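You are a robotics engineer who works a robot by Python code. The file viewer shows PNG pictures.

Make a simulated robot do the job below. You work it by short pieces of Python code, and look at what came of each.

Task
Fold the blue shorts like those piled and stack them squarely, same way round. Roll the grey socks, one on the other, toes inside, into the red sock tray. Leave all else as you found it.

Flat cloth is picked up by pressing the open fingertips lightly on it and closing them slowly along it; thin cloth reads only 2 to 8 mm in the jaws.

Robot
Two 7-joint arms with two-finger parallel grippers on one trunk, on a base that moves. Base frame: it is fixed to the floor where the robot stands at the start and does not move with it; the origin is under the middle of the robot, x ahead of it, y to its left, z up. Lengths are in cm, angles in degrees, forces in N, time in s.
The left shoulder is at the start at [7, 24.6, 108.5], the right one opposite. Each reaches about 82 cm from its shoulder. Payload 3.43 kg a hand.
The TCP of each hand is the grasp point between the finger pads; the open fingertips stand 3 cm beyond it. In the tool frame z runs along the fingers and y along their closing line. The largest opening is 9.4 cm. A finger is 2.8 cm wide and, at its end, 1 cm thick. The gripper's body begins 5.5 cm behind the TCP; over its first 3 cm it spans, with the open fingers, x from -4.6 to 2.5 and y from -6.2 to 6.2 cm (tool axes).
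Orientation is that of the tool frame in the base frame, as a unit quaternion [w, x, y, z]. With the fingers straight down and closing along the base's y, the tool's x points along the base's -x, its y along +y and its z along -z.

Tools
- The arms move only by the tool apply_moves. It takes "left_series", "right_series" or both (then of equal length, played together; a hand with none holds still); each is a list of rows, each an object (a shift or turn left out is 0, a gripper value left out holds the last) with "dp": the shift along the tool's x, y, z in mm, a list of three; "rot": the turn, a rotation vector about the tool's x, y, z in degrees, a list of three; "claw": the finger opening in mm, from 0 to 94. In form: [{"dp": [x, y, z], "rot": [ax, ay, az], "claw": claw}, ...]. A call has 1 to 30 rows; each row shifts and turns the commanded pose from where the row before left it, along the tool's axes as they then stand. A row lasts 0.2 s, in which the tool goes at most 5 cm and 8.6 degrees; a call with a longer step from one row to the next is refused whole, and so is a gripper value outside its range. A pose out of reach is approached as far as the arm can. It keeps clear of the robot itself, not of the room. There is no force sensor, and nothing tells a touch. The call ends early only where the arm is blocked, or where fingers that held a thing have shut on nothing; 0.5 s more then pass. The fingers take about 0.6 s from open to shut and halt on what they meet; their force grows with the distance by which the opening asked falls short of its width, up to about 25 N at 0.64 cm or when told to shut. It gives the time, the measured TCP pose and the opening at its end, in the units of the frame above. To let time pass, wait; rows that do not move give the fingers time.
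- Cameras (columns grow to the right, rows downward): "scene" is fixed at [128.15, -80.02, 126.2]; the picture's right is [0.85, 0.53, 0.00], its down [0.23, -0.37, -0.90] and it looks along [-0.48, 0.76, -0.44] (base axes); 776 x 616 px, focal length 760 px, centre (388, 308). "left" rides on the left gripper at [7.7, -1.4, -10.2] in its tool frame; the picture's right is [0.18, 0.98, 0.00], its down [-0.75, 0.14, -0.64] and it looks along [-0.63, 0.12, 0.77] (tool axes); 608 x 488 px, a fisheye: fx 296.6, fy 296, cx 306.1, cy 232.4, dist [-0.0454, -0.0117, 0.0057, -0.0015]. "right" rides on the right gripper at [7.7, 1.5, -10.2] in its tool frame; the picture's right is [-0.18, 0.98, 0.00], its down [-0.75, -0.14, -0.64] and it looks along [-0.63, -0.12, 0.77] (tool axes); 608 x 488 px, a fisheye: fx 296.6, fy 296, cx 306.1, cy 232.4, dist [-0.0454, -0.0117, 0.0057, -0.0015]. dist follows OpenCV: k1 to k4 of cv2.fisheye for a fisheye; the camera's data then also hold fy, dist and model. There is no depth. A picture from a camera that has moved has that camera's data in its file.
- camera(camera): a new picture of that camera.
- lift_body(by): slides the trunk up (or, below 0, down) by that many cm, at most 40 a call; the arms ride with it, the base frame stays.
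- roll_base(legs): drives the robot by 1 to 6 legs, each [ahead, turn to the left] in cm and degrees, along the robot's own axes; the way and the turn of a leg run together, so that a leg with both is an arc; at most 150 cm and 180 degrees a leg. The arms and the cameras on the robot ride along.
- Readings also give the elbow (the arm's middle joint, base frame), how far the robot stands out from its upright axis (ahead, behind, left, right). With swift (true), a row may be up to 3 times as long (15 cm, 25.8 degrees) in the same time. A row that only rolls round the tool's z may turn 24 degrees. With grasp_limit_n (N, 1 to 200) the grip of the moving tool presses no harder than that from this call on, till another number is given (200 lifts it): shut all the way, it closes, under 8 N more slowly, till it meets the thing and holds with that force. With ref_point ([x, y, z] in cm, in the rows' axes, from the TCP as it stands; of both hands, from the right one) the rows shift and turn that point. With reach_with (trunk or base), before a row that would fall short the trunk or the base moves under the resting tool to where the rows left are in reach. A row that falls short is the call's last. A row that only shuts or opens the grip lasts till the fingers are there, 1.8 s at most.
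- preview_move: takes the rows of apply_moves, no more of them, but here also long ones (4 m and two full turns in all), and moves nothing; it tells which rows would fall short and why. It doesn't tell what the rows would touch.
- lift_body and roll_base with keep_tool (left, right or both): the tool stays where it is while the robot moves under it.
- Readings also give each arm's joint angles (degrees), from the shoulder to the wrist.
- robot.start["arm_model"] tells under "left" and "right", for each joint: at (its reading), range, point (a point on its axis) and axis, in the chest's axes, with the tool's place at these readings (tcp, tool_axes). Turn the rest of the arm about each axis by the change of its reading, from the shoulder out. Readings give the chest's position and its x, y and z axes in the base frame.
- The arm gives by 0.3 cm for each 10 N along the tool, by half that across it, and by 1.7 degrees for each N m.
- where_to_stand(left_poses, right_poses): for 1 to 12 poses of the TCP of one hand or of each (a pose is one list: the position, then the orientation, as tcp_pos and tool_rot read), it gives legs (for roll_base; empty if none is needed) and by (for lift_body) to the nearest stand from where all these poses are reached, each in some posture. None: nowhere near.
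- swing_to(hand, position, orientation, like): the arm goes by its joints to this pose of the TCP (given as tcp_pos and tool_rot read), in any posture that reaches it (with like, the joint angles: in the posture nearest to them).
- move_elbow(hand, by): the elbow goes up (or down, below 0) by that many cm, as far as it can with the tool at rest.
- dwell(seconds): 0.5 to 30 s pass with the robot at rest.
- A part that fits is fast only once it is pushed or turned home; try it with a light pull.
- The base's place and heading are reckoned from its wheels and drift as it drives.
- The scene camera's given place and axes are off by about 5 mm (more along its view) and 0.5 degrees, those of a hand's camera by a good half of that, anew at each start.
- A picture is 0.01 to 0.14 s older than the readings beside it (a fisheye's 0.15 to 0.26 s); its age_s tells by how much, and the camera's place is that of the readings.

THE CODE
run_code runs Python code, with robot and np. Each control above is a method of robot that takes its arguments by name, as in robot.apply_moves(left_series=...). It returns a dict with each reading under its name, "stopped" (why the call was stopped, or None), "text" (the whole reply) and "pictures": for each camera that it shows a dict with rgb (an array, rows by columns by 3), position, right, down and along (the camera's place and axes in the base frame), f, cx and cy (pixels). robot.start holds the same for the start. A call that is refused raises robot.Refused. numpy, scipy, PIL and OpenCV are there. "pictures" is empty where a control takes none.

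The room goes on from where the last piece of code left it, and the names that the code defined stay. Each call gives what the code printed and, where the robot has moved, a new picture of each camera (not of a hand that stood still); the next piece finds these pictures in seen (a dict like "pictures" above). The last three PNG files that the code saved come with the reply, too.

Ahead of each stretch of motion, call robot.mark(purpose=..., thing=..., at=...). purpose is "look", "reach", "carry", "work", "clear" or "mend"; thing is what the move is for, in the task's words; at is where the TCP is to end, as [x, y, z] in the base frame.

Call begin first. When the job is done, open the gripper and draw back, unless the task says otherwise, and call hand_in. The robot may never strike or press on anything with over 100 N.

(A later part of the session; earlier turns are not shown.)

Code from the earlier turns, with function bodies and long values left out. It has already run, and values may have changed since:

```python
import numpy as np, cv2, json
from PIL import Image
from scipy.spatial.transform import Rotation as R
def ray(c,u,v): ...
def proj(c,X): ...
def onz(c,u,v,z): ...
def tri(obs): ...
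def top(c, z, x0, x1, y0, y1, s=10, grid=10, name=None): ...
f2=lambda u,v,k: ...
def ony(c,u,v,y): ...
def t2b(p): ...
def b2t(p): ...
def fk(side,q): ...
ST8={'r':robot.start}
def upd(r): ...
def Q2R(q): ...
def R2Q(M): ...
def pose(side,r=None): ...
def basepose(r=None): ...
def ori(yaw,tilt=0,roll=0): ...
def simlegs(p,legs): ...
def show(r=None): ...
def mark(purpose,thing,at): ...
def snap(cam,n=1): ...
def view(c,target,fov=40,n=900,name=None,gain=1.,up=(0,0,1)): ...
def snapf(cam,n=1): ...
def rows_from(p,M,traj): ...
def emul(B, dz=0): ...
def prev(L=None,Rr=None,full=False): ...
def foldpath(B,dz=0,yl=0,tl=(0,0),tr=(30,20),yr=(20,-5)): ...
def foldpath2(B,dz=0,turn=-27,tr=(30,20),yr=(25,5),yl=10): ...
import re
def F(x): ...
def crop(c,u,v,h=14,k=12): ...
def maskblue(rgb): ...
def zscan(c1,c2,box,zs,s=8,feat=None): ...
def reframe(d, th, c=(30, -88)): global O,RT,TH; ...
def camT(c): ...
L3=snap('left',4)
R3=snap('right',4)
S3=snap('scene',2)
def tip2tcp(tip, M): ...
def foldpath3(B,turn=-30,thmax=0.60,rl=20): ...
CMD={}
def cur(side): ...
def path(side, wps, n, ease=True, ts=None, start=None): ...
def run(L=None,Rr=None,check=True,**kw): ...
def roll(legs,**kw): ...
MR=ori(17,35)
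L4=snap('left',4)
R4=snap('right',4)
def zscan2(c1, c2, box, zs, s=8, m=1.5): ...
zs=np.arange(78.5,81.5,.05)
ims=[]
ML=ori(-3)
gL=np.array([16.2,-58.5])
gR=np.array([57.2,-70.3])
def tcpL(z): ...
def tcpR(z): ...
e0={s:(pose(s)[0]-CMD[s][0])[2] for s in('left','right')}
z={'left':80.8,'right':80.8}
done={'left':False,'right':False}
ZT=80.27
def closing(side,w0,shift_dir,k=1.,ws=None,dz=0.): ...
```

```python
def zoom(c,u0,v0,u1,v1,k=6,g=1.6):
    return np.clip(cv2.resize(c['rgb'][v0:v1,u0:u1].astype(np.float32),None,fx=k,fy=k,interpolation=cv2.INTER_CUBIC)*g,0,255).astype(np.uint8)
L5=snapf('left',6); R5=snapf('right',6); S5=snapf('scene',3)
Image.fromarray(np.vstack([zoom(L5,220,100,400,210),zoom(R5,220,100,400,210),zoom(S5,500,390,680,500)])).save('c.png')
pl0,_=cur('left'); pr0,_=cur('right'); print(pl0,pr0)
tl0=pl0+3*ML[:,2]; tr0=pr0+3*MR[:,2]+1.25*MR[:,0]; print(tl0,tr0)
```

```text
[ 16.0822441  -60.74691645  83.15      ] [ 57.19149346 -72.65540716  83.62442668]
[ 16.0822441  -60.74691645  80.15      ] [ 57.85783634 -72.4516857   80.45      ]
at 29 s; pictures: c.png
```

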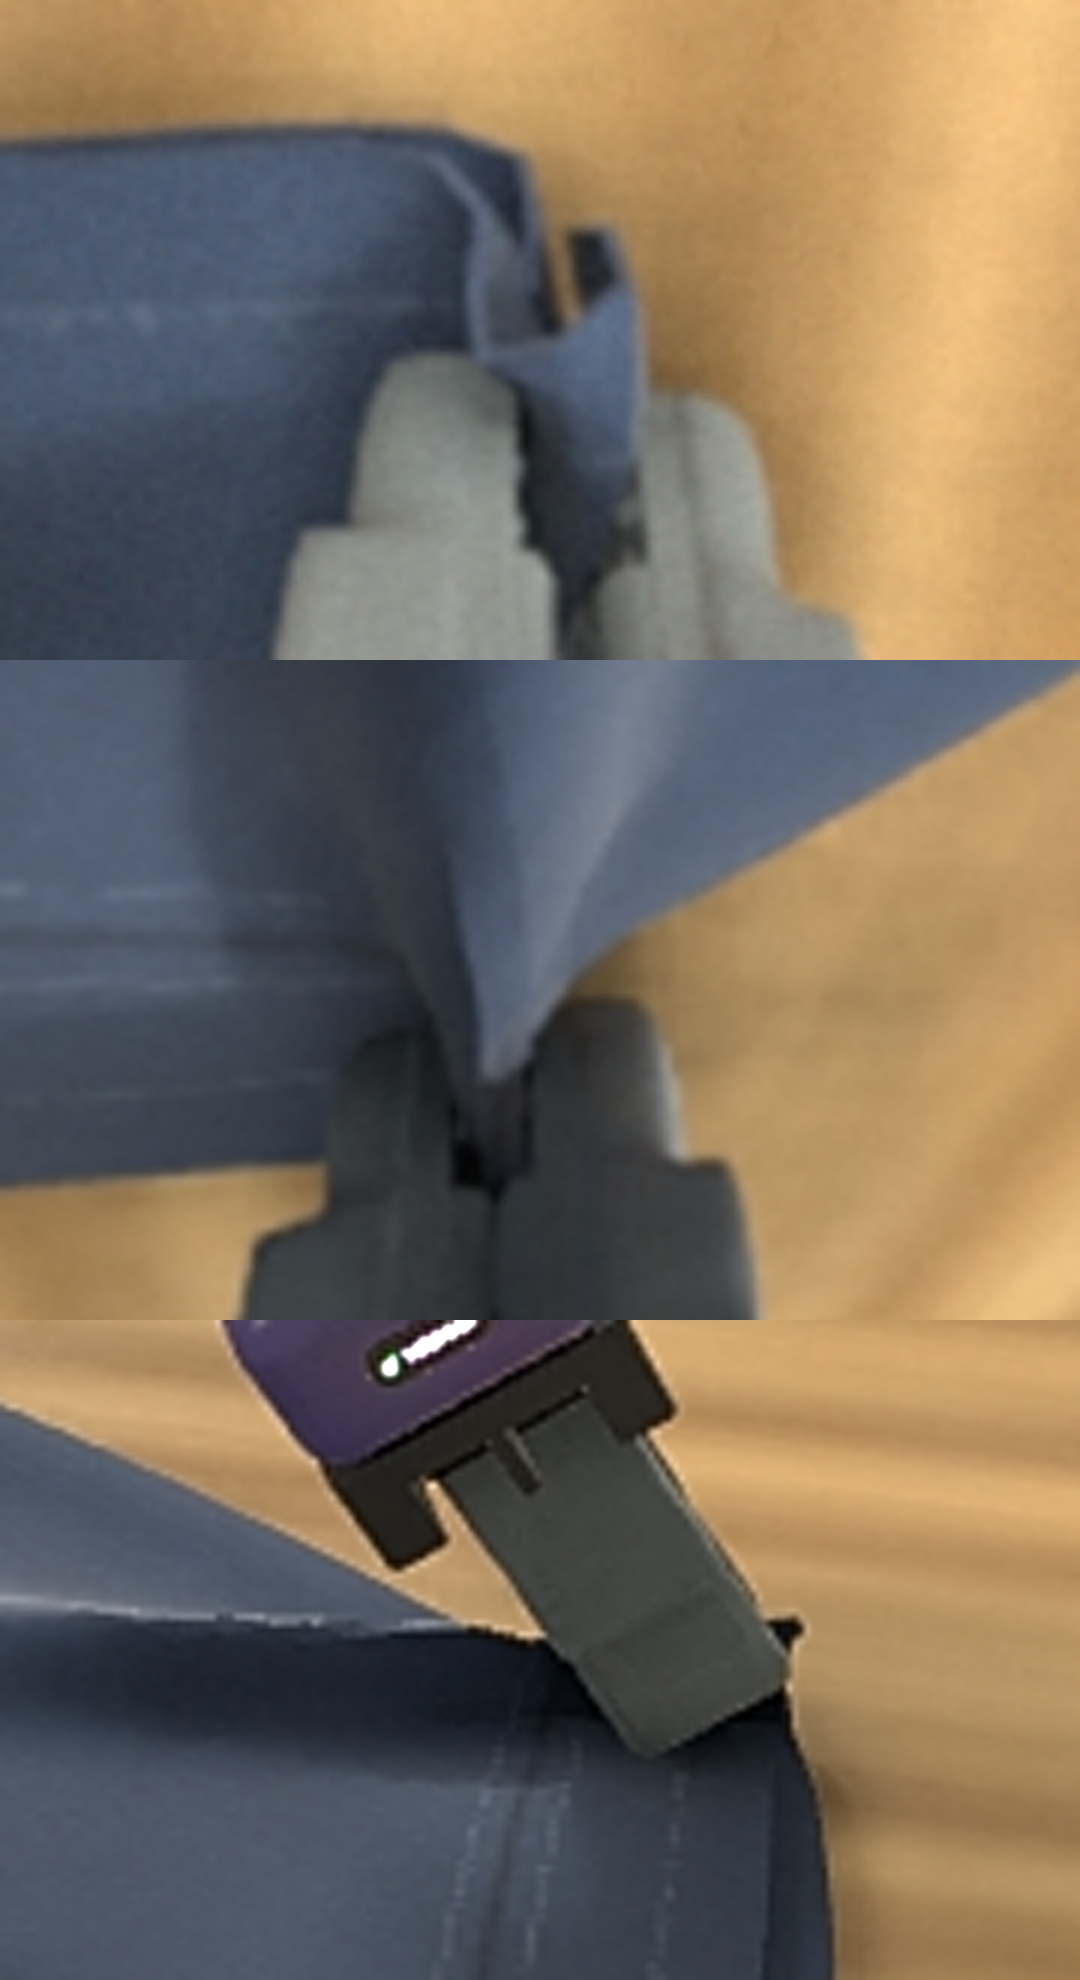

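```python
def T(tip,M): return (tip2tcp(tip,M),M,None)
def TC(tip,M): return (np.array(tip,float)-3*M[:,2],M,None)
Lw=[TC([16.2,-63.5,ZT+7],ori(-3)),TC([16.6,-73,ZT+18.5],ori(0,0,-5)),TC([17.2,-86,ZT+25],ori(5,0,-12))]
Rw=[T([57.8,-74.2,ZT+4.5],ori(15,35)),T([57.8,-79.5,ZT+10.8],ori(10,34)),T([57.8,-87,ZT+14],ori(3,33))]
ts=[0,.25,.63,1]
La=path('left',Lw,14,ts=ts); Ra=path('right',Rw,14,ts=ts)
Lw2=[TC([18,-92.5,ZT+21.5],ori(5,0,-17)),TC([19,-97.5,ZT+16],ori(5,0,-20))]
Rw2=[T([57.8,-96,ZT+9.5],ori(-4,32)),T([57.8,-103.3,ZT+1.0],ori(-10,31))]
Lb=path('left',Lw2,10,ts=[0,.5,1],start=La[-1][:2]); Rb=path('right',Rw2,10,ts=[0,.5,1],start=Ra[-1][:2])
t=prev(La+Lb,Ra+Rb); print(t)
if 'every row' in t:
    mark('work','blue shorts',Lb[-1][0]); run(La,Ra)
```

```text
every row is in reach
left err [ 0.09  0.13 -0.1 ] 0.21
right err [ 0.08  0.09 -0.16] 0.33
t 32.0 stopped None base [ -11.6 -102.6   36.8] chest z 108.46
left [ 17.23 -85.25 108.1 ] z [ 0.02 -0.2  -0.98] y [-0.09  0.98 -0.2 ] w 0.42 q [162.0, 9.0, 52.5, 106.9, 12.6, -77.4, 43.1] elbow [-14. -71. 135.]
right [ 57.3  -86.94  97.31] z [ 0.54  0.03 -0.84] y [-0.05  1.    0.  ] w 0.43 q [129.9, 32.3, 39.8, 87.0, -68.2, -71.7, 101.7] elbow [  34. -117.  123.]
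at 32 s; pictures: scene, right, left
```

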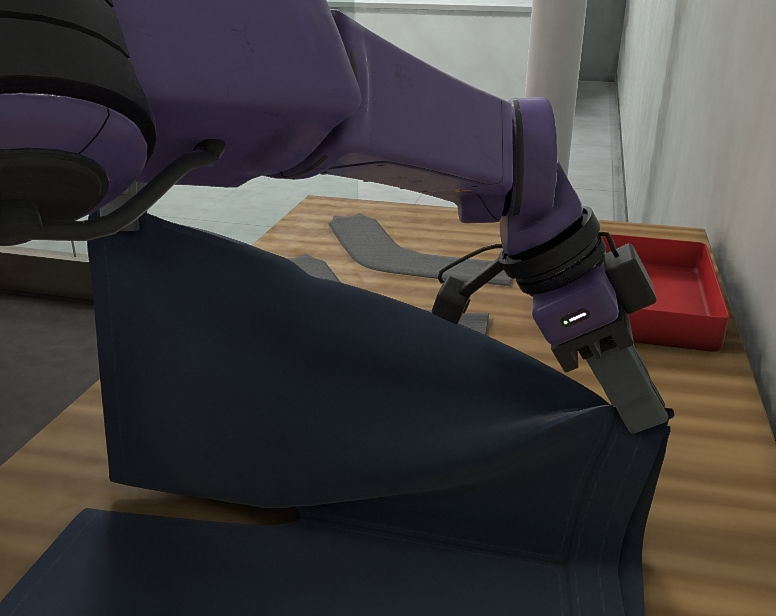

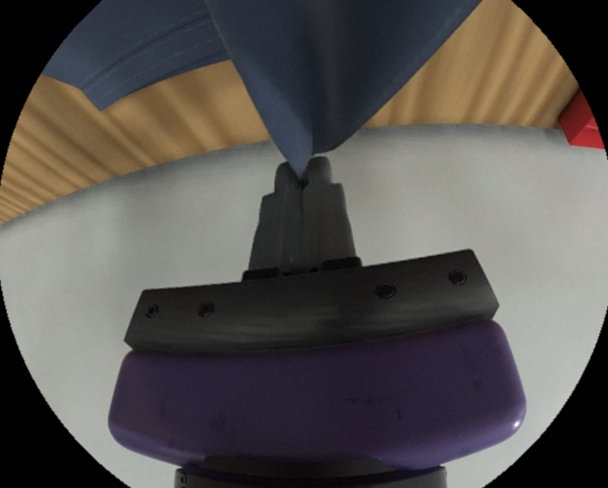

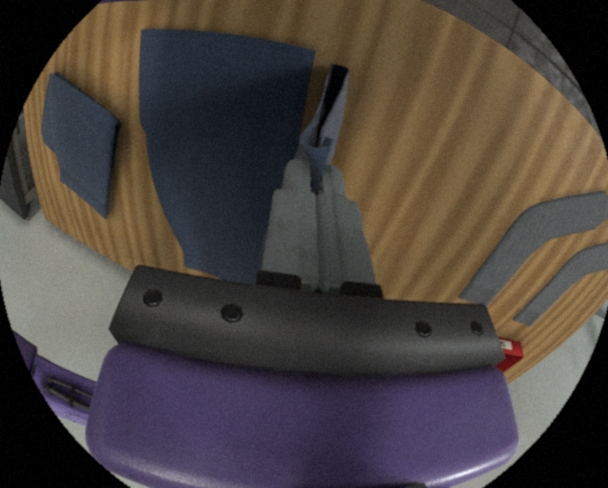

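```python
L6=snap('left',4); R6=snap('right',4)
top(L6,80.5,5,70,-165,-75,12,grid=5,name='tl.png')
print('right waist corner',tri([(R6,102,110),(L6,186,266)]),onz(R6,102,110,80.6).round(1),onz(L6,141,30,80.5).round(1))
run(Lb,Rb)
R7=snap('right',4); L7=snap('left',4)
```

```text
right waist corner (array([  60.95, -107.32,   80.38]), array([0.04, 0.04])) [  60.8 -107.1   80.6] [  12.7 -119.9   80.5]
left err [ 0.    0.09 -0.07] 0.23
right err [-0.02  0.14  0.13] 0.25
t 36.3 stopped None base [ -11.6 -102.6   36.8] chest z 108.43
left [ 18.91 -96.38  99.02] z [ 0.03 -0.34 -0.94] y [-0.08  0.94 -0.34] w 0.4 q [148.5, -2.3, 61.9, 107.9, 2.5, -53.7, 45.9] elbow [ -6. -72. 132.]
right [  57.32 -103.08   84.62] z [ 0.5  -0.09 -0.86] y [0.18 0.98 0.  ] w 0.44 q [132.3, 51.2, 22.3, 104.0, -89.7, -63.8, 117.6] elbow [  35. -126.  119.]
at 37 s; pictures: scene, right, left, tl.png
```

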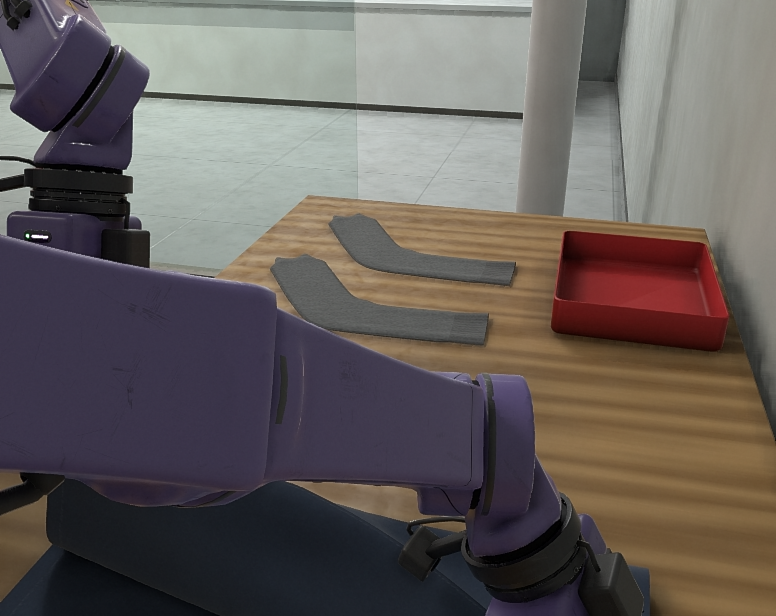

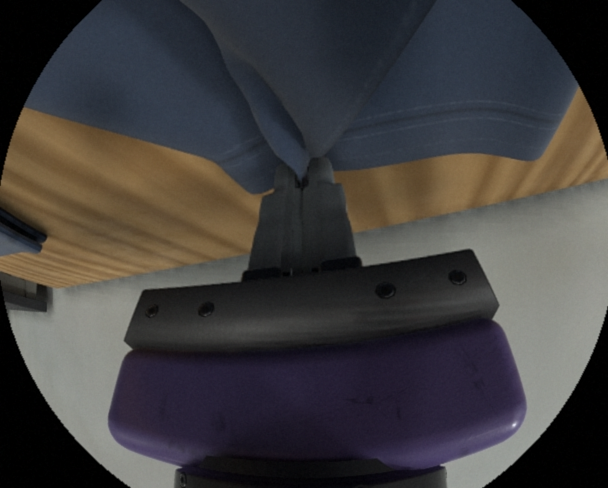

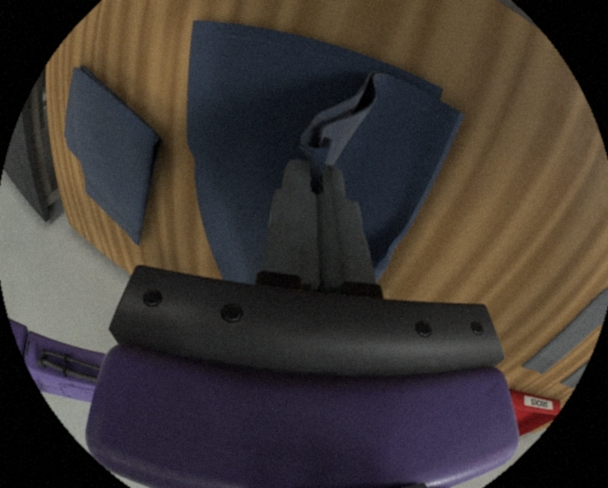

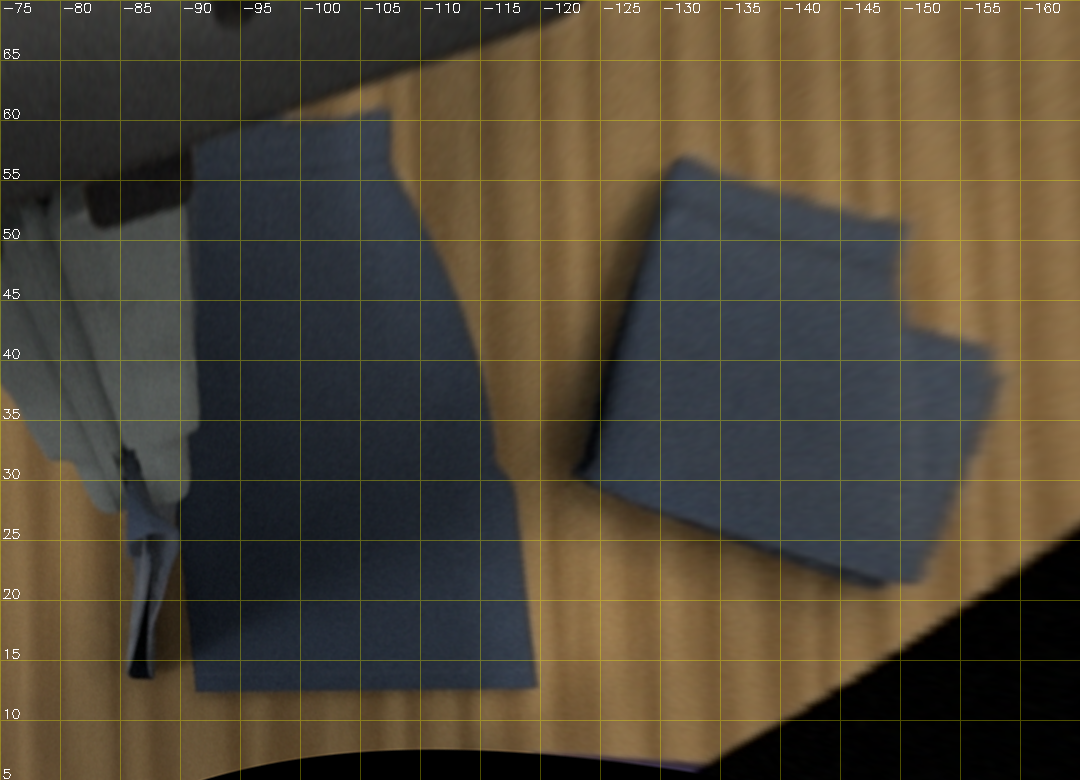

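```python
hold=[(*pose('right'),None)]
for a,b,z,yw,tl,rl in [(18,-102,10,5,0,25),(18,-105,7,5,0,30),(18,-108,5,5,-10,35),(17,-111,3,5,-15,40),(16.5,-114.8,1.2,0,-15,40),(16.5,-114.8,1.2,-20,-20,45)]:
    M=ori(yw,tl,-rl); print((a,b,z,yw,tl,rl),prev([TC([a,b,ZT+z],M)],hold)[:140])
B=basepose()
for dh in (-15,-25,-35):
    E=emul([B[0],B[1],B[2]+dh])
    for tl,rl in ((0,20),(-12,25),(-12,35)):
        M=ori(0,tl,-rl); q=TC([16.2,-114.8,ZT+1.2],M)
        Ls=[(*E(*pose('left')),None),(*E(q[0],q[1]),None)]; Rs=[(*E(*pose('right')),None)]*2
        print(dh,tl,rl,re.sub(r'; (no clear|another|it does|with reach).*','',prev(Ls,Rs)))
top(L7,80.7,5,70,-135,-70,14,grid=5,name='tl.png');top(R7,80.7,40,70,-125,-80,20,grid=5,name='tr.png');
```

```text
(18, -102, 10, 5, 0, 25) every row is in reach
(18, -105, 7, 5, 0, 30) every row is in reach
(18, -108, 5, 5, -10, 35) every row is in reach
(17, -111, 3, 5, -15, 40) every row is in reach
(16.5, -114.8, 1.2, 0, -15, 40) every row is in reach
(16.5, -114.8, 1.2, -20, -20, 45) left hand would fall short: row 1 (row 1: the arm would meet the robot's body; short by 2.5 cm and 5.0 degrees; no clear posture reaches the
-15 0 20 every row is in reach
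-15 -12 25 every row is in reach
-15 -12 35 every row is in reach
-25 0 20 every row is in reach
-25 -12 25 every row is in reach
-25 -12 35 every row is in reach
-35 0 20 every row is in reach
-35 -12 25 every row is in reach
-35 -12 35 every row is in reach
at 37 s; pictures: scene, tl.png, tr.png
```

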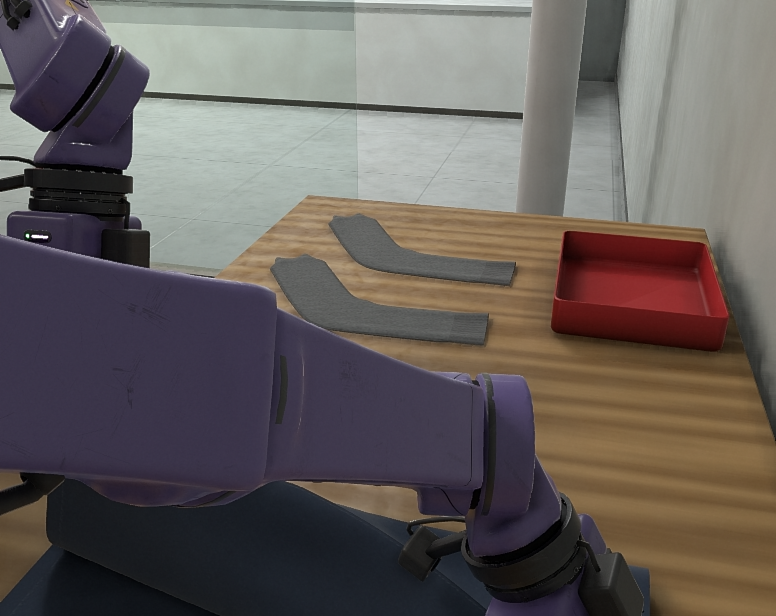

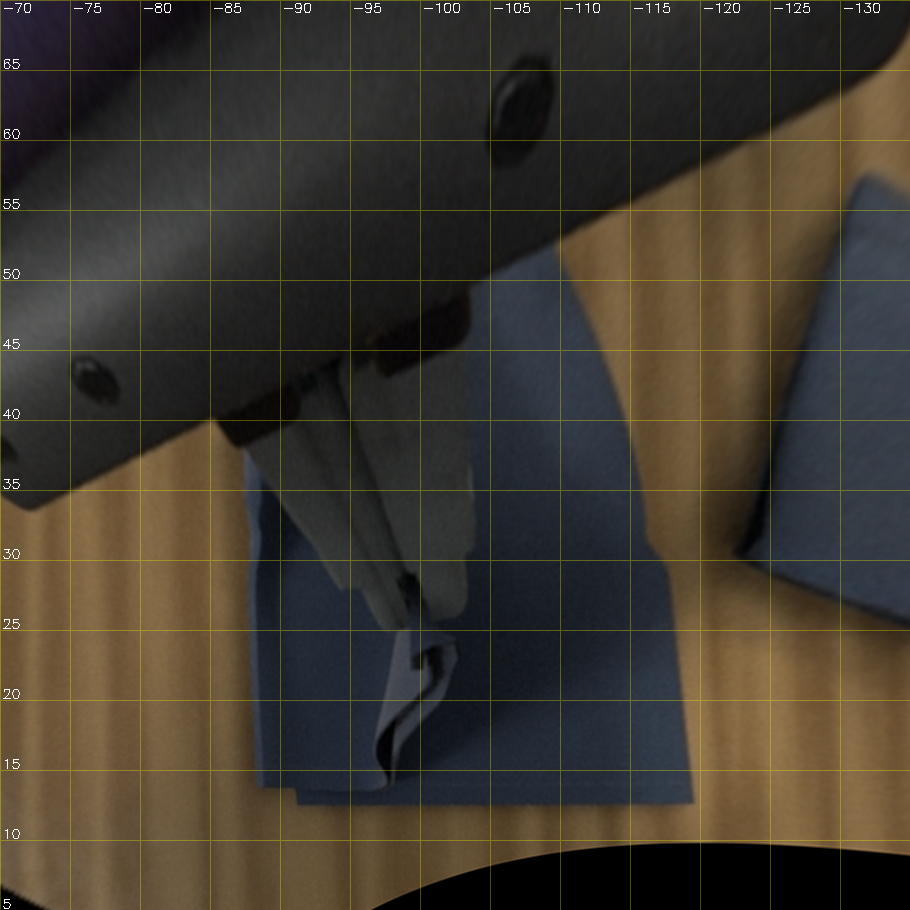

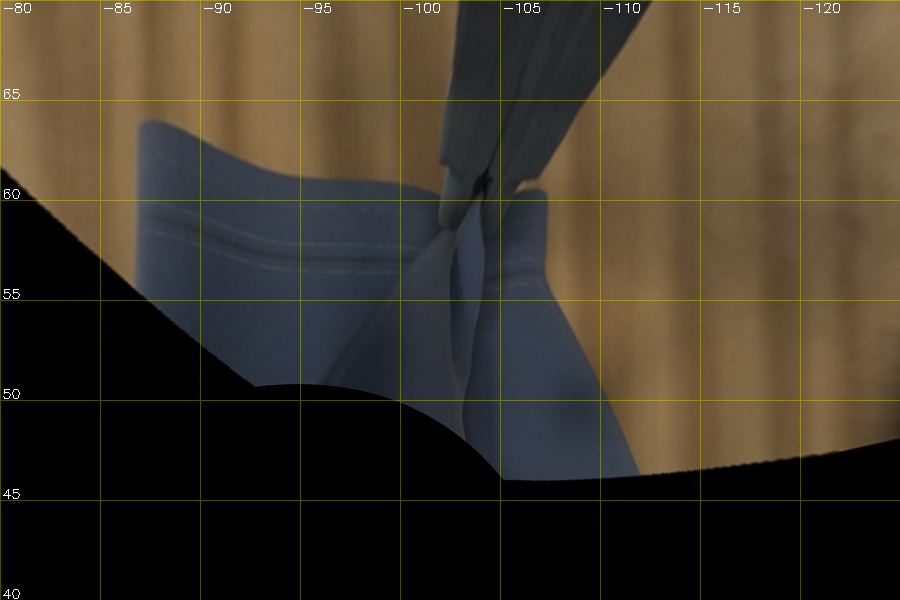

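```python
mark('work','blue shorts',[16.2,-114.3,84.4])
r=roll([[0,-33]],keep_tool='both')
L8=snap('left',4); R8=snap('right',4)
top(L8,80.7,5,70,-135,-70,14,grid=5,name='tl.png');top(R8,80.7,40,70,-125,-80,20,grid=5,name='tr.png');
```

```text
t 42.2 stopped None base [ -11.6 -103.1    4.7] chest z 108.52
left [ 18.97 -96.14  99.  ] z [ 0.03 -0.34 -0.94] y [-0.09  0.94 -0.34] w 0.4 q [169.7, 21.4, 38.1, 136.8, -1.0, -42.5, 55.4] elbow [ -0. -69. 135.]
right [  57.39 -102.58   84.49] z [ 0.51 -0.09 -0.86] y [ 0.17  0.99 -0.  ] w 0.43 q [102.9, 1.1, 50.0, 58.6, -71.9, -62.9, 93.8] elbow [  26. -123.  113.]
at 42 s; pictures: scene, right, tl.png, tr.png
```

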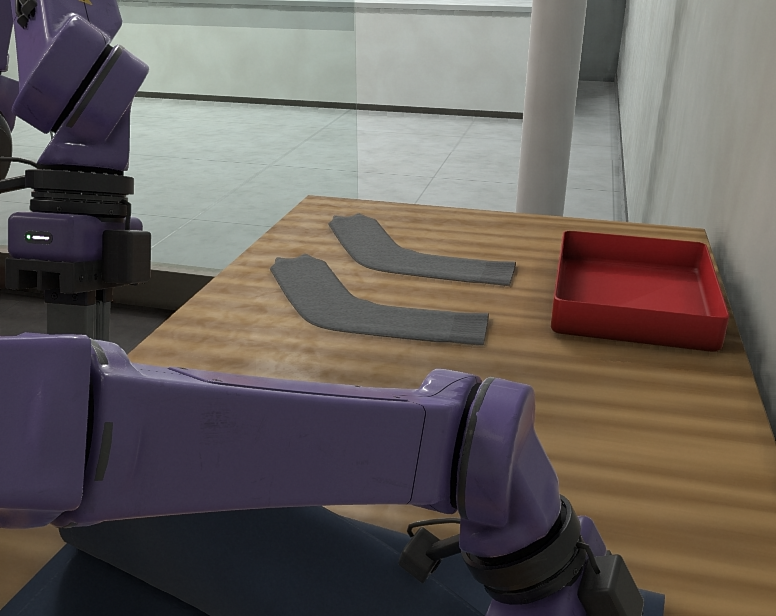

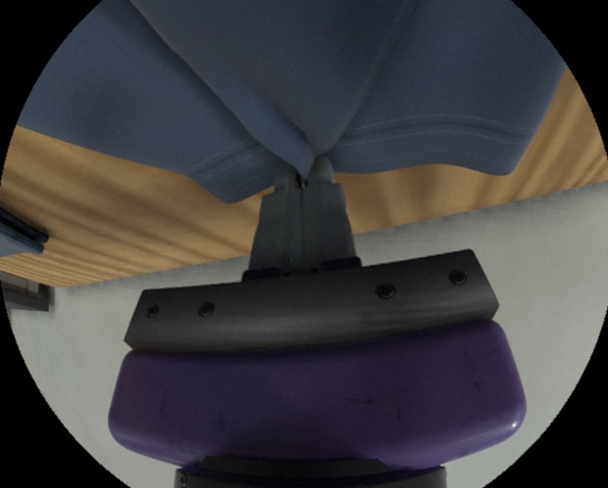

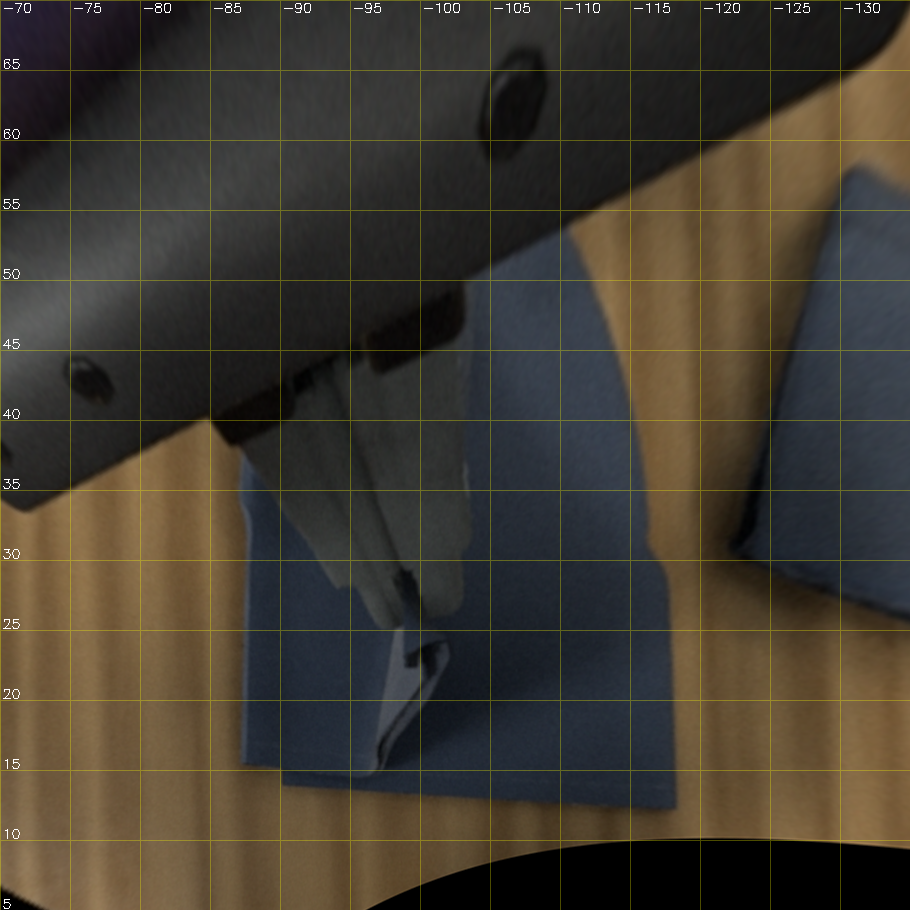

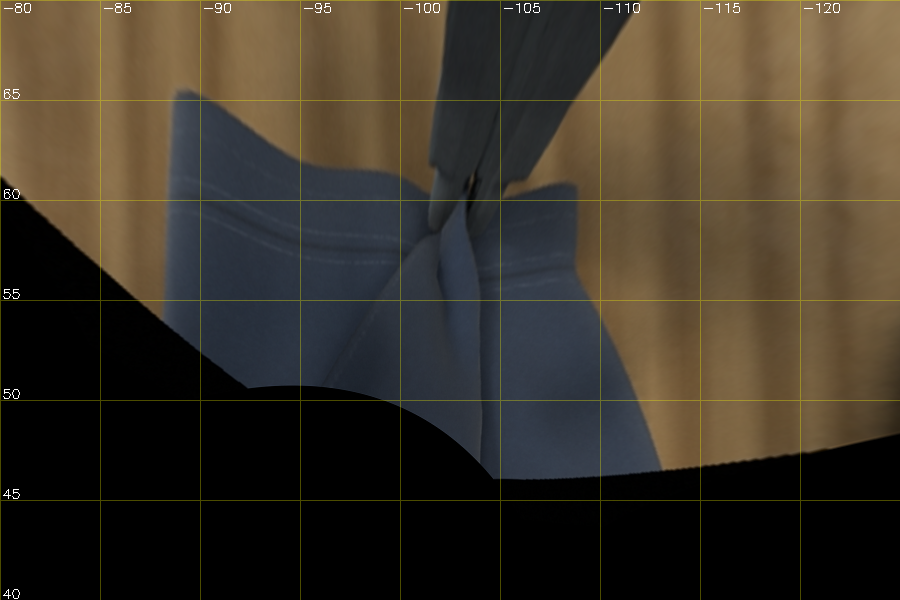

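```python
Lc=path('left',[TC([17.6,-104.5,ZT+10],ori(2,-3,-20)),TC([15.9,-113.7,ZT+1.5],ori(-2,-5,-18))],11)
Rc=path('right',[T([57.9,-103.5,ZT+1.7],ori(-10,31)),T([57.8,-104.5,ZT+1.4],ori(-10,31))],11)
run(Lc,Rc)
L9=snap('left',4); R9=snap('right',4)
top(L9,80.7,5,45,-135,-80,18,grid=5,name='tl.png');top(R9,80.7,40,70,-125,-80,20,grid=5,name='tr.png');
```

```text
left err [0.07 0.08 0.03] 0.48
right err [-0.02  0.07 -0.03] 0.38
t 44.9 stopped None base [ -11.6 -103.1    4.8] chest z 108.49
left [  16.26 -112.7    84.64] z [-0.09 -0.3  -0.95] y [ 0.03  0.95 -0.31] w 0.4 q [140.2, -14.6, 52.8, 115.5, -13.5, -23.8, 65.4] elbow [ 13. -86. 128.]
right [  57.32 -104.34   84.86] z [ 0.5  -0.09 -0.86] y [ 0.17  0.99 -0.  ] w 0.43 q [104.9, 4.2, 49.1, 62.7, -72.5, -61.7, 93.9] elbow [  26. -125.  114.]
at 45 s; pictures: scene, right, left, tl.png, tr.png
```

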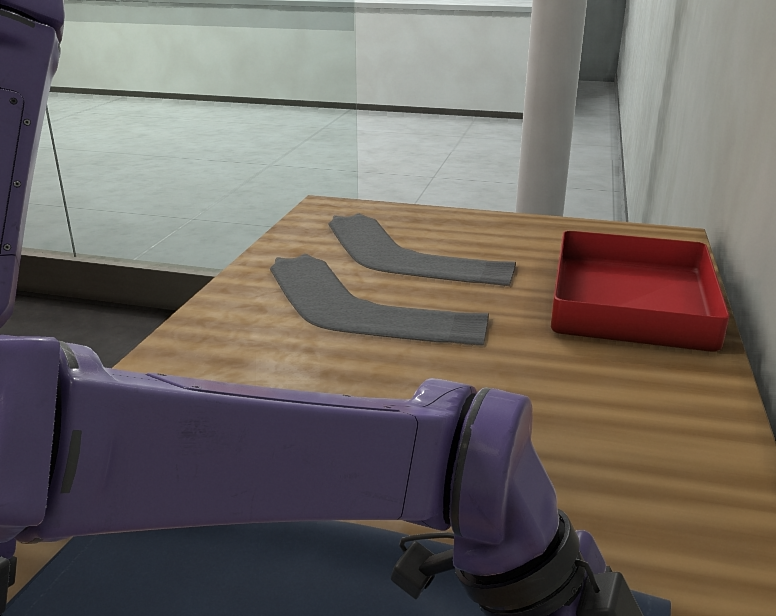

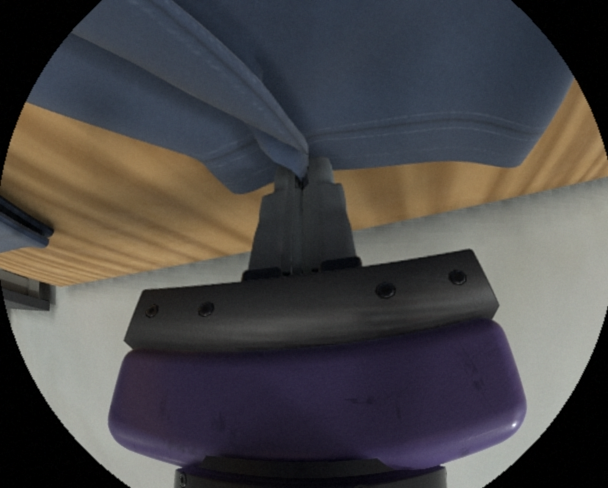

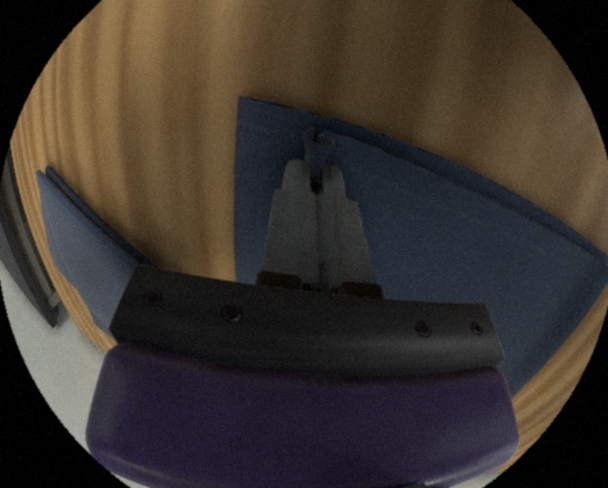

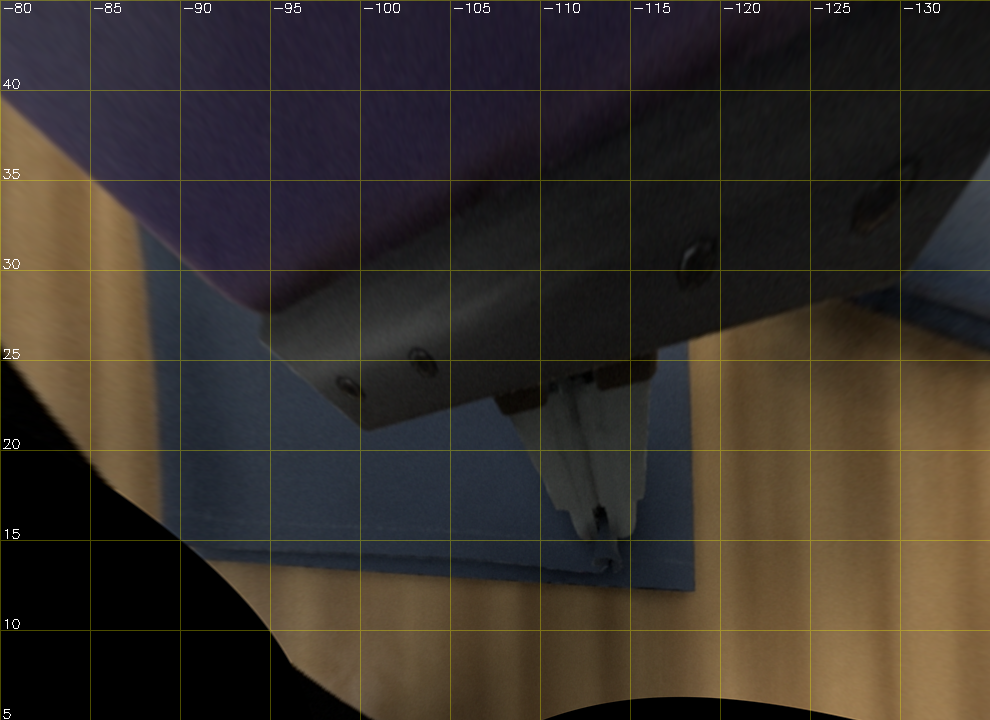

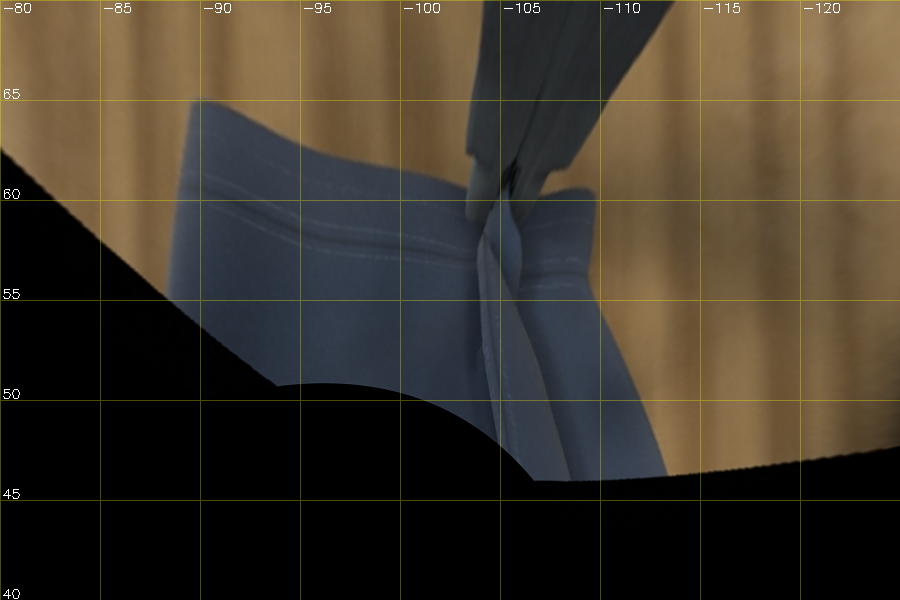

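```python
def W(t,w): return (t[0],t[1],w)
ST8['left_claw']=4.; ST8['right_claw']=4.
Lr=path('left',[W(TC([15.7,-114.9,ZT+1.5],ori(-2,-5,-12)),28),W(TC([15.6,-118.5,ZT+1.35],ori(-2,-5,-8)),28),W(TC([15.6,-121.3,ZT+2.2],ori(-2,-5,-12)),28),W(TC([17,-120.5,ZT+7],ori(-2,-5,-18)),28)],14,ts=[0,.25,.55,.78,1])
Rr_=path('right',[W(T([57.4,-105.7,ZT+1.3],ori(-8,31)),28),W(T([57.0,-109.5,ZT+1.2],ori(-6,31)),28),W(T([56.8,-112.6,ZT+2.0],ori(-5,31)),28),W(T([55,-113,ZT+8],ori(-3,25)),28)],14,ts=[0,.25,.55,.78,1])
mark('clear','blue shorts',Lr[-1][0])
run(Lr,Rr_)
L10=snap('left',4); R10=snap('right',4)
top(L10,80.7,5,45,-135,-80,18,grid=5,name='tl.png');top(R10,80.7,35,70,-125,-80,20,grid=5,name='tr.png');
```

```text
left err [-0.02  0.   -0.06] 0.19
right err [ 0.04  0.02 -0.05] 0.2
t 49.3 stopped None base [ -11.6 -103.1    4.8] chest z 108.46
left [  17.28 -119.58   90.05] z [-0.1  -0.3  -0.95] y [ 0.03  0.95 -0.31] w 2.7 q [118.2, -8.2, 72.2, 101.7, -44.6, -54.9, 104.0] elbow [ 19. -83. 121.]
right [  54.91 -112.98   91.47] z [ 0.42 -0.02 -0.91] y [0.05 1.   0.  ] w 2.7 q [116.7, 23.1, 50.5, 80.1, -64.7, -64.3, 78.7] elbow [  23. -134.  119.]
at 49 s; pictures: scene, right, left, tl.png, tr.png
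```

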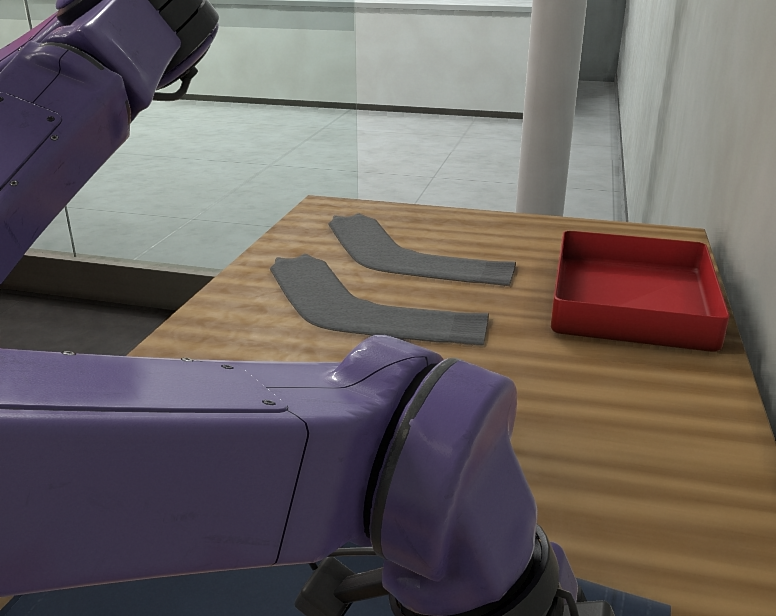

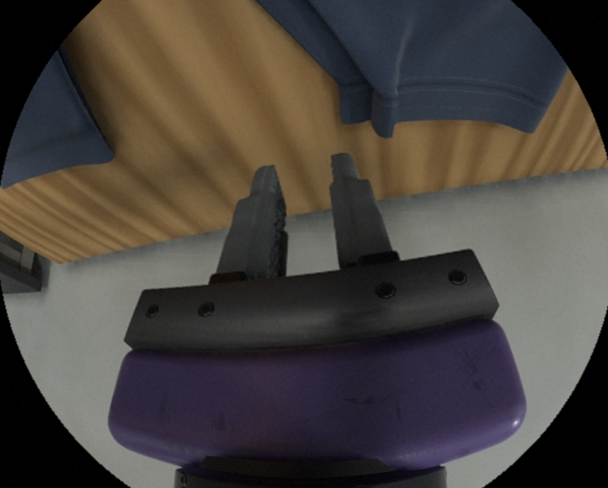

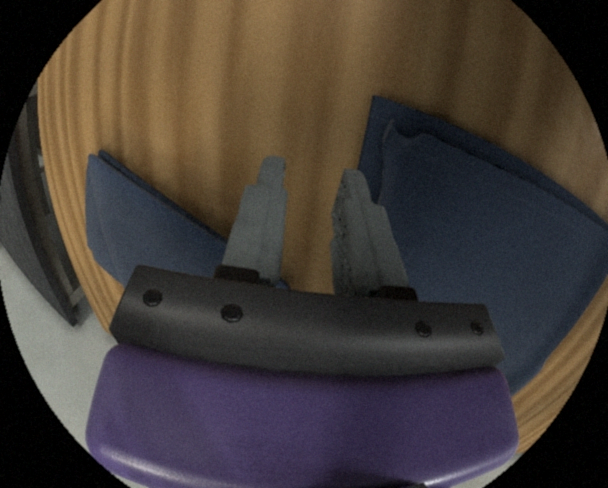

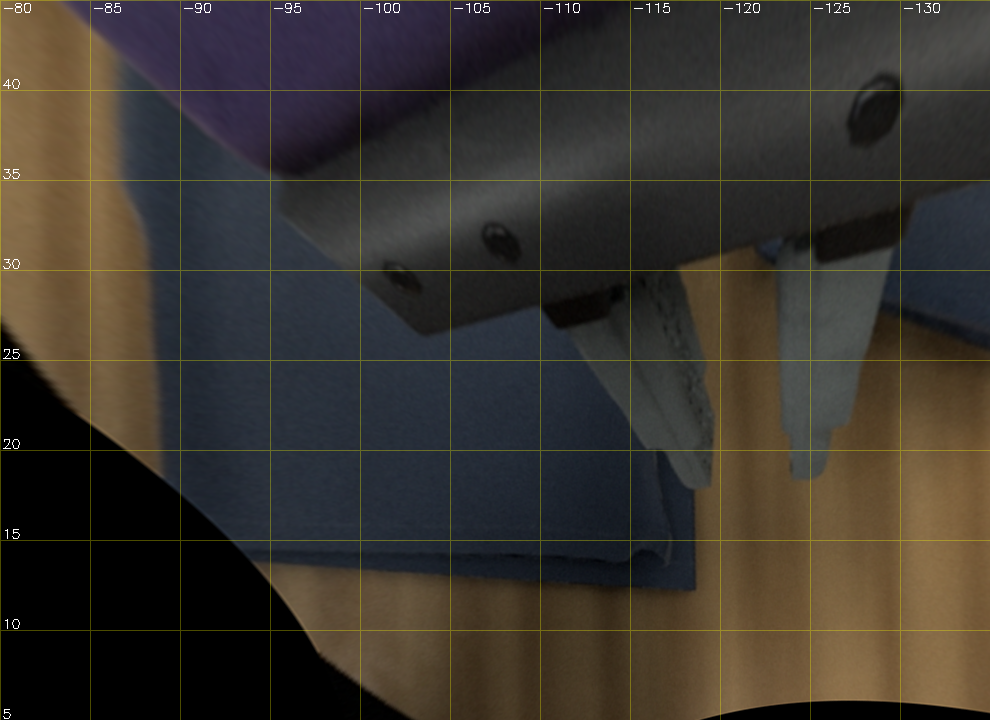

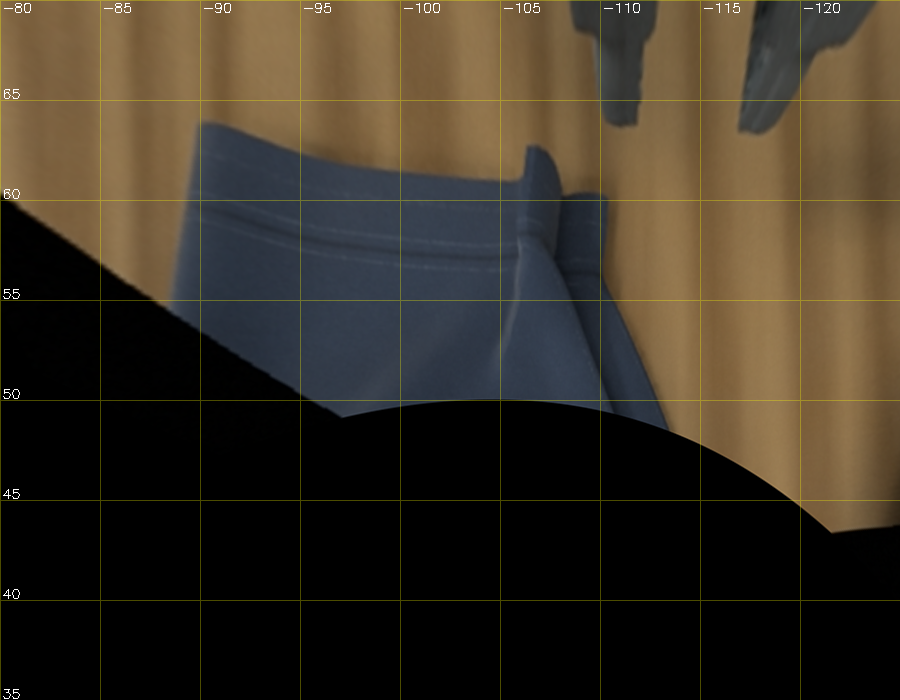

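```python
L10=snapf('left',8); R10=snapf('right',8)
Image.fromarray(np.vstack([zoom(R10,270,20,470,160,6,2),zoom(L10,330,80,530,220,6,2.8)])).save('c.png')
```

```text
at 49 s; pictures: c.png
```

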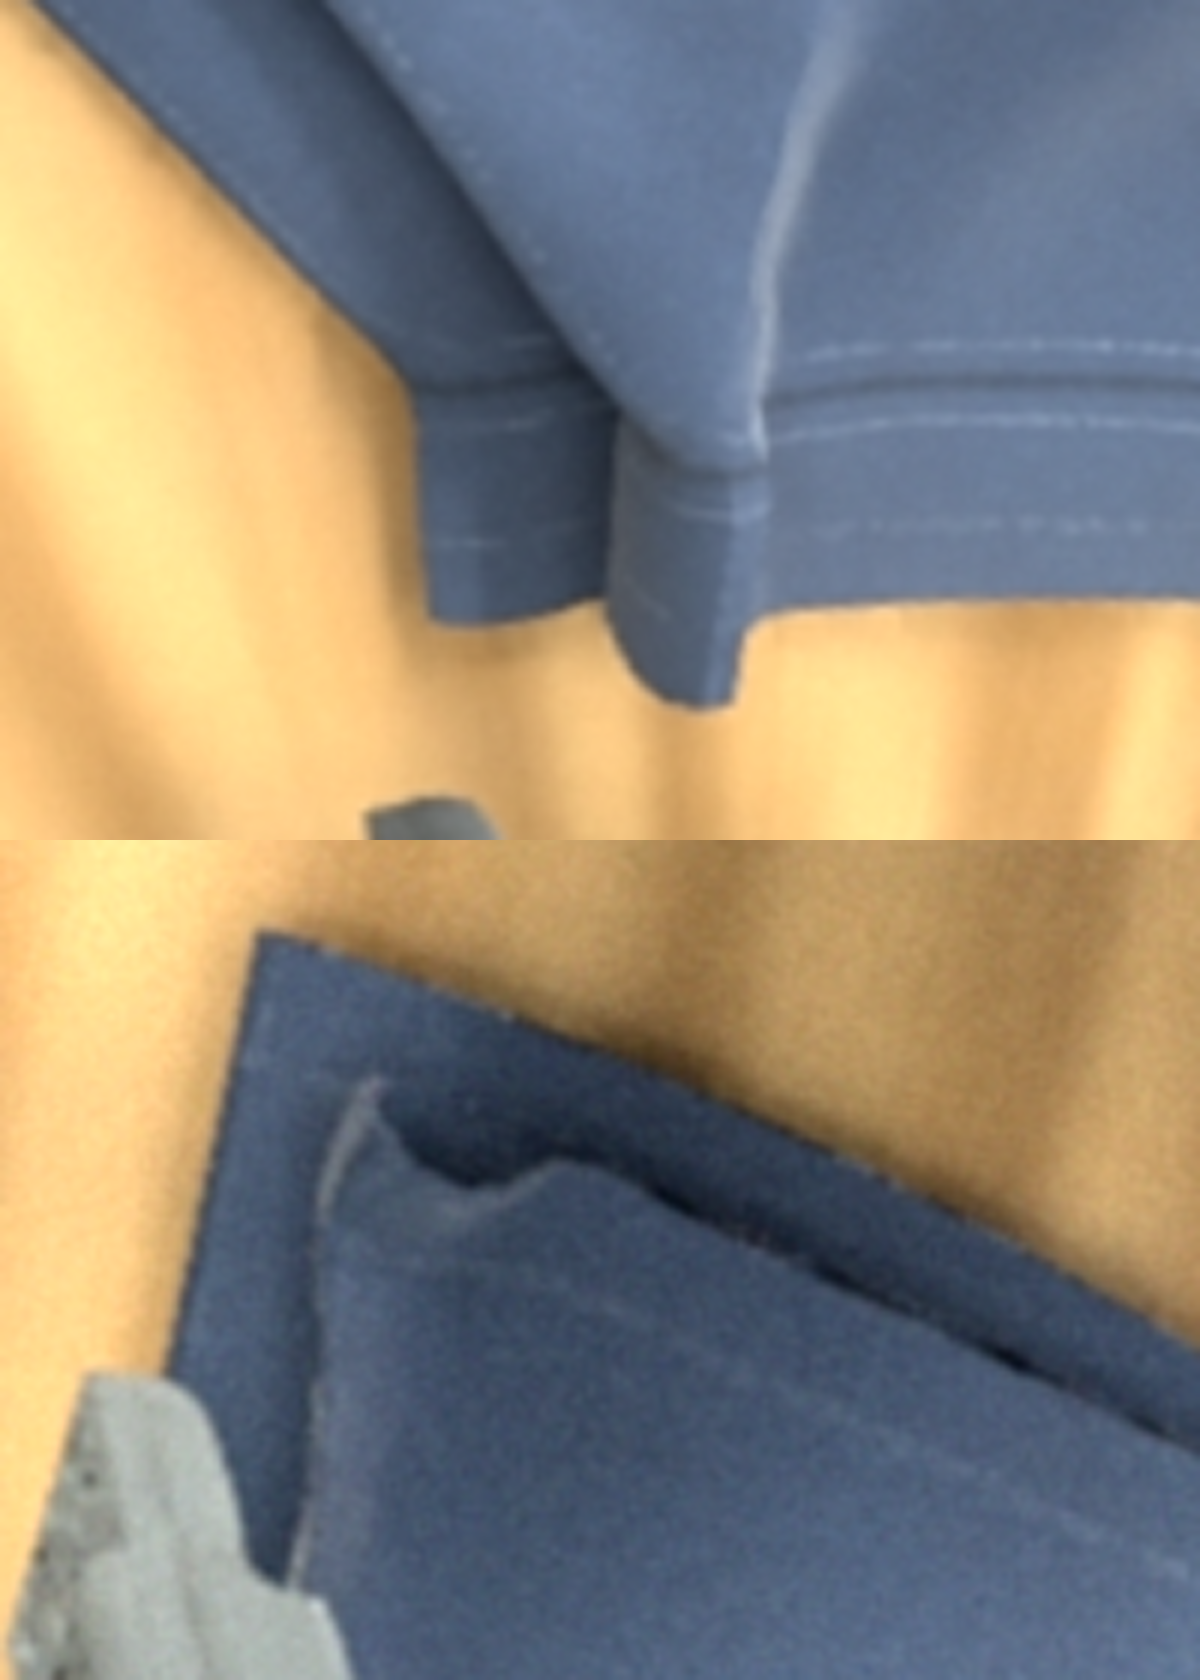

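```python
def oriC(axis_yaw,side_yaw,lean):
    # jaws close along the direction axis_yaw; the fingers lean by `lean` toward it
    return R.from_euler('z',axis_yaw,degrees=True).as_matrix()@R.from_euler('y',-lean,degrees=True).as_matrix()@ori(side_yaw)
def u2(a): return np.array([np.cos(np.radians(a)),np.sin(np.radians(a)),0])
def plan2(side,sy,dh=-38,dz=0,lean0=45,lean1=58):
    sg=1 if side=='left' else -1
    B=basepose(); E0=emul(B,dz); E1=emul([B[0],B[1],B[2]+dh],dz)
    g=np.array([33,-101.8,ZT+.5])+sg*10.5*u2(86); Cp=np.array([25.5,-134.5,0])+sg*10.5*u2(74)
    o=[]
    o.append(E0(*TC(g+[0,0,10],oriC(-4,sy*.5,0))[:2])); o.append(E0(*TC(g+[0,0,6],oriC(-4,sy,0))[:2])); o.append(E0(*TC(g,oriC(-4,sy,0))[:2]))
    o.append(E0(*TC(g+[6,0,16],oriC(0,sy,10))[:2])); o.append(E0(*TC(g+[12,0,30],oriC(10,sy,30))[:2]))
    o.append(E1(*TC(Cp+30*u2(-16)+[0,0,110],oriC(-16,sy,lean0))[:2]))
    o.append(E1(*TC(Cp+16*u2(-16)+[0,0,97],oriC(-16,sy,lean1))[:2]))
    o.append(E1(*TC(Cp+2.5*u2(-16)+[0,0,85],oriC(-16,sy,lean1))[:2]))
    o.append(E1(*TC(Cp-3*u2(-16)+[0,0,88],oriC(-16,sy,lean1))[:2]))
    return [(p,M,None) for p,M in o]
for dz in (0,10):
  for sl,sr in((-90,90),(90,-90)):
    print(dz,sl,sr,prev(plan2('left',sl,dz=dz),plan2('right',sr,dz=dz)),'\n')
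```

```text
0 -90 90 every row is in reach 

0 90 -90 left hand would fall short: row 7, 8, 9 (row 7: the arm would meet the robot's body; short by 12.5 cm and 8.0 degrees; another posture of the arm reaches the last pose; with reach_with the robot looks for a place from which the rows are in reach) 

10 -90 90 every row is in reach 

10 90 -90 left hand would fall short: row 7, 8, 9 (row 7: the arm would meet the robot's body; short by 17.2 cm and 12.0 degrees; another posture of the arm reaches the last pose; with reach_with the robot looks for a place from which the rows are in reach)
at 49 s; pictures: scene
```

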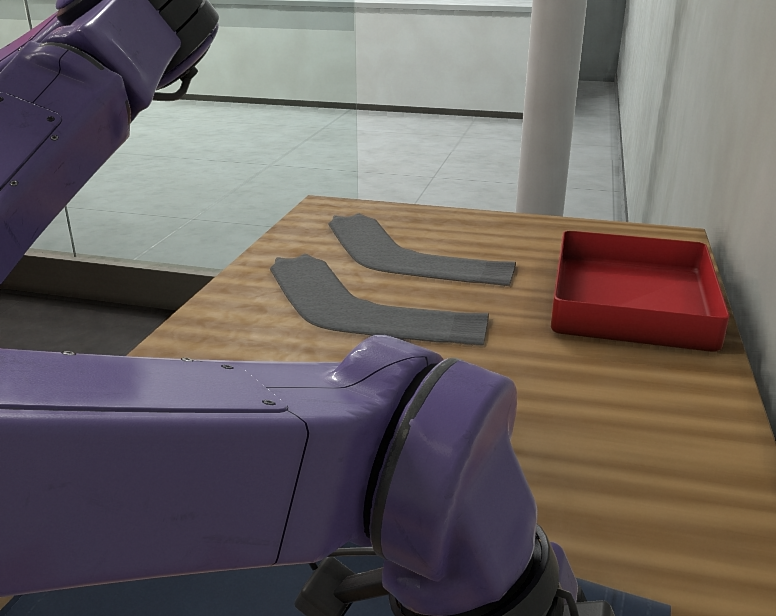

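```python
Mp=ori(-3,14)
Rp=path('right',[W(TC([58.3,-106.6,ZT+5],Mp),10),W(TC([58.5,-106.5,ZT+2.6],Mp),6),W(TC([58.5,-107.3,ZT+1.5],Mp),6),W(TC([58.5,-108.5,ZT+.95],Mp),6),W(TC([58.5,-108.8,ZT+.9],Mp),6)],14,ts=[0,.42,.6,.75,.92,1])
Lp=path('left',[W(TC([26,-103,ZT+13],ori(-40,0,-5)),45),W(TC([33.5,-90,ZT+14],oriC(-4,-90,0)),60)],14)
mark('work','blue shorts',Rp[-1][0])
run(Lp,Rp)
```

```text
left err [-0.06  0.07 -0.04] 0.24
right err [-0.01  0.12  0.02] 0.22
t 52.8 stopped None base [ -11.6 -103.1    4.8] chest z 108.53
left [ 33.44 -89.93  97.23] z [-0.  0. -1.] y [ 1.   -0.07 -0.  ] w 5.92 q [107.8, 36.2, 82.6, 105.6, -40.4, -108.9, 4.7] elbow [ 16. -61. 116.]
right [  57.77 -108.64   84.1 ] z [ 0.24 -0.01 -0.97] y [0.05 1.   0.  ] w 0.56 q [99.0, 8.1, 55.5, 49.1, -50.2, -72.9, 65.4] elbow [  26. -126.  111.]
at 53 s; pictures: scene, right, left
```

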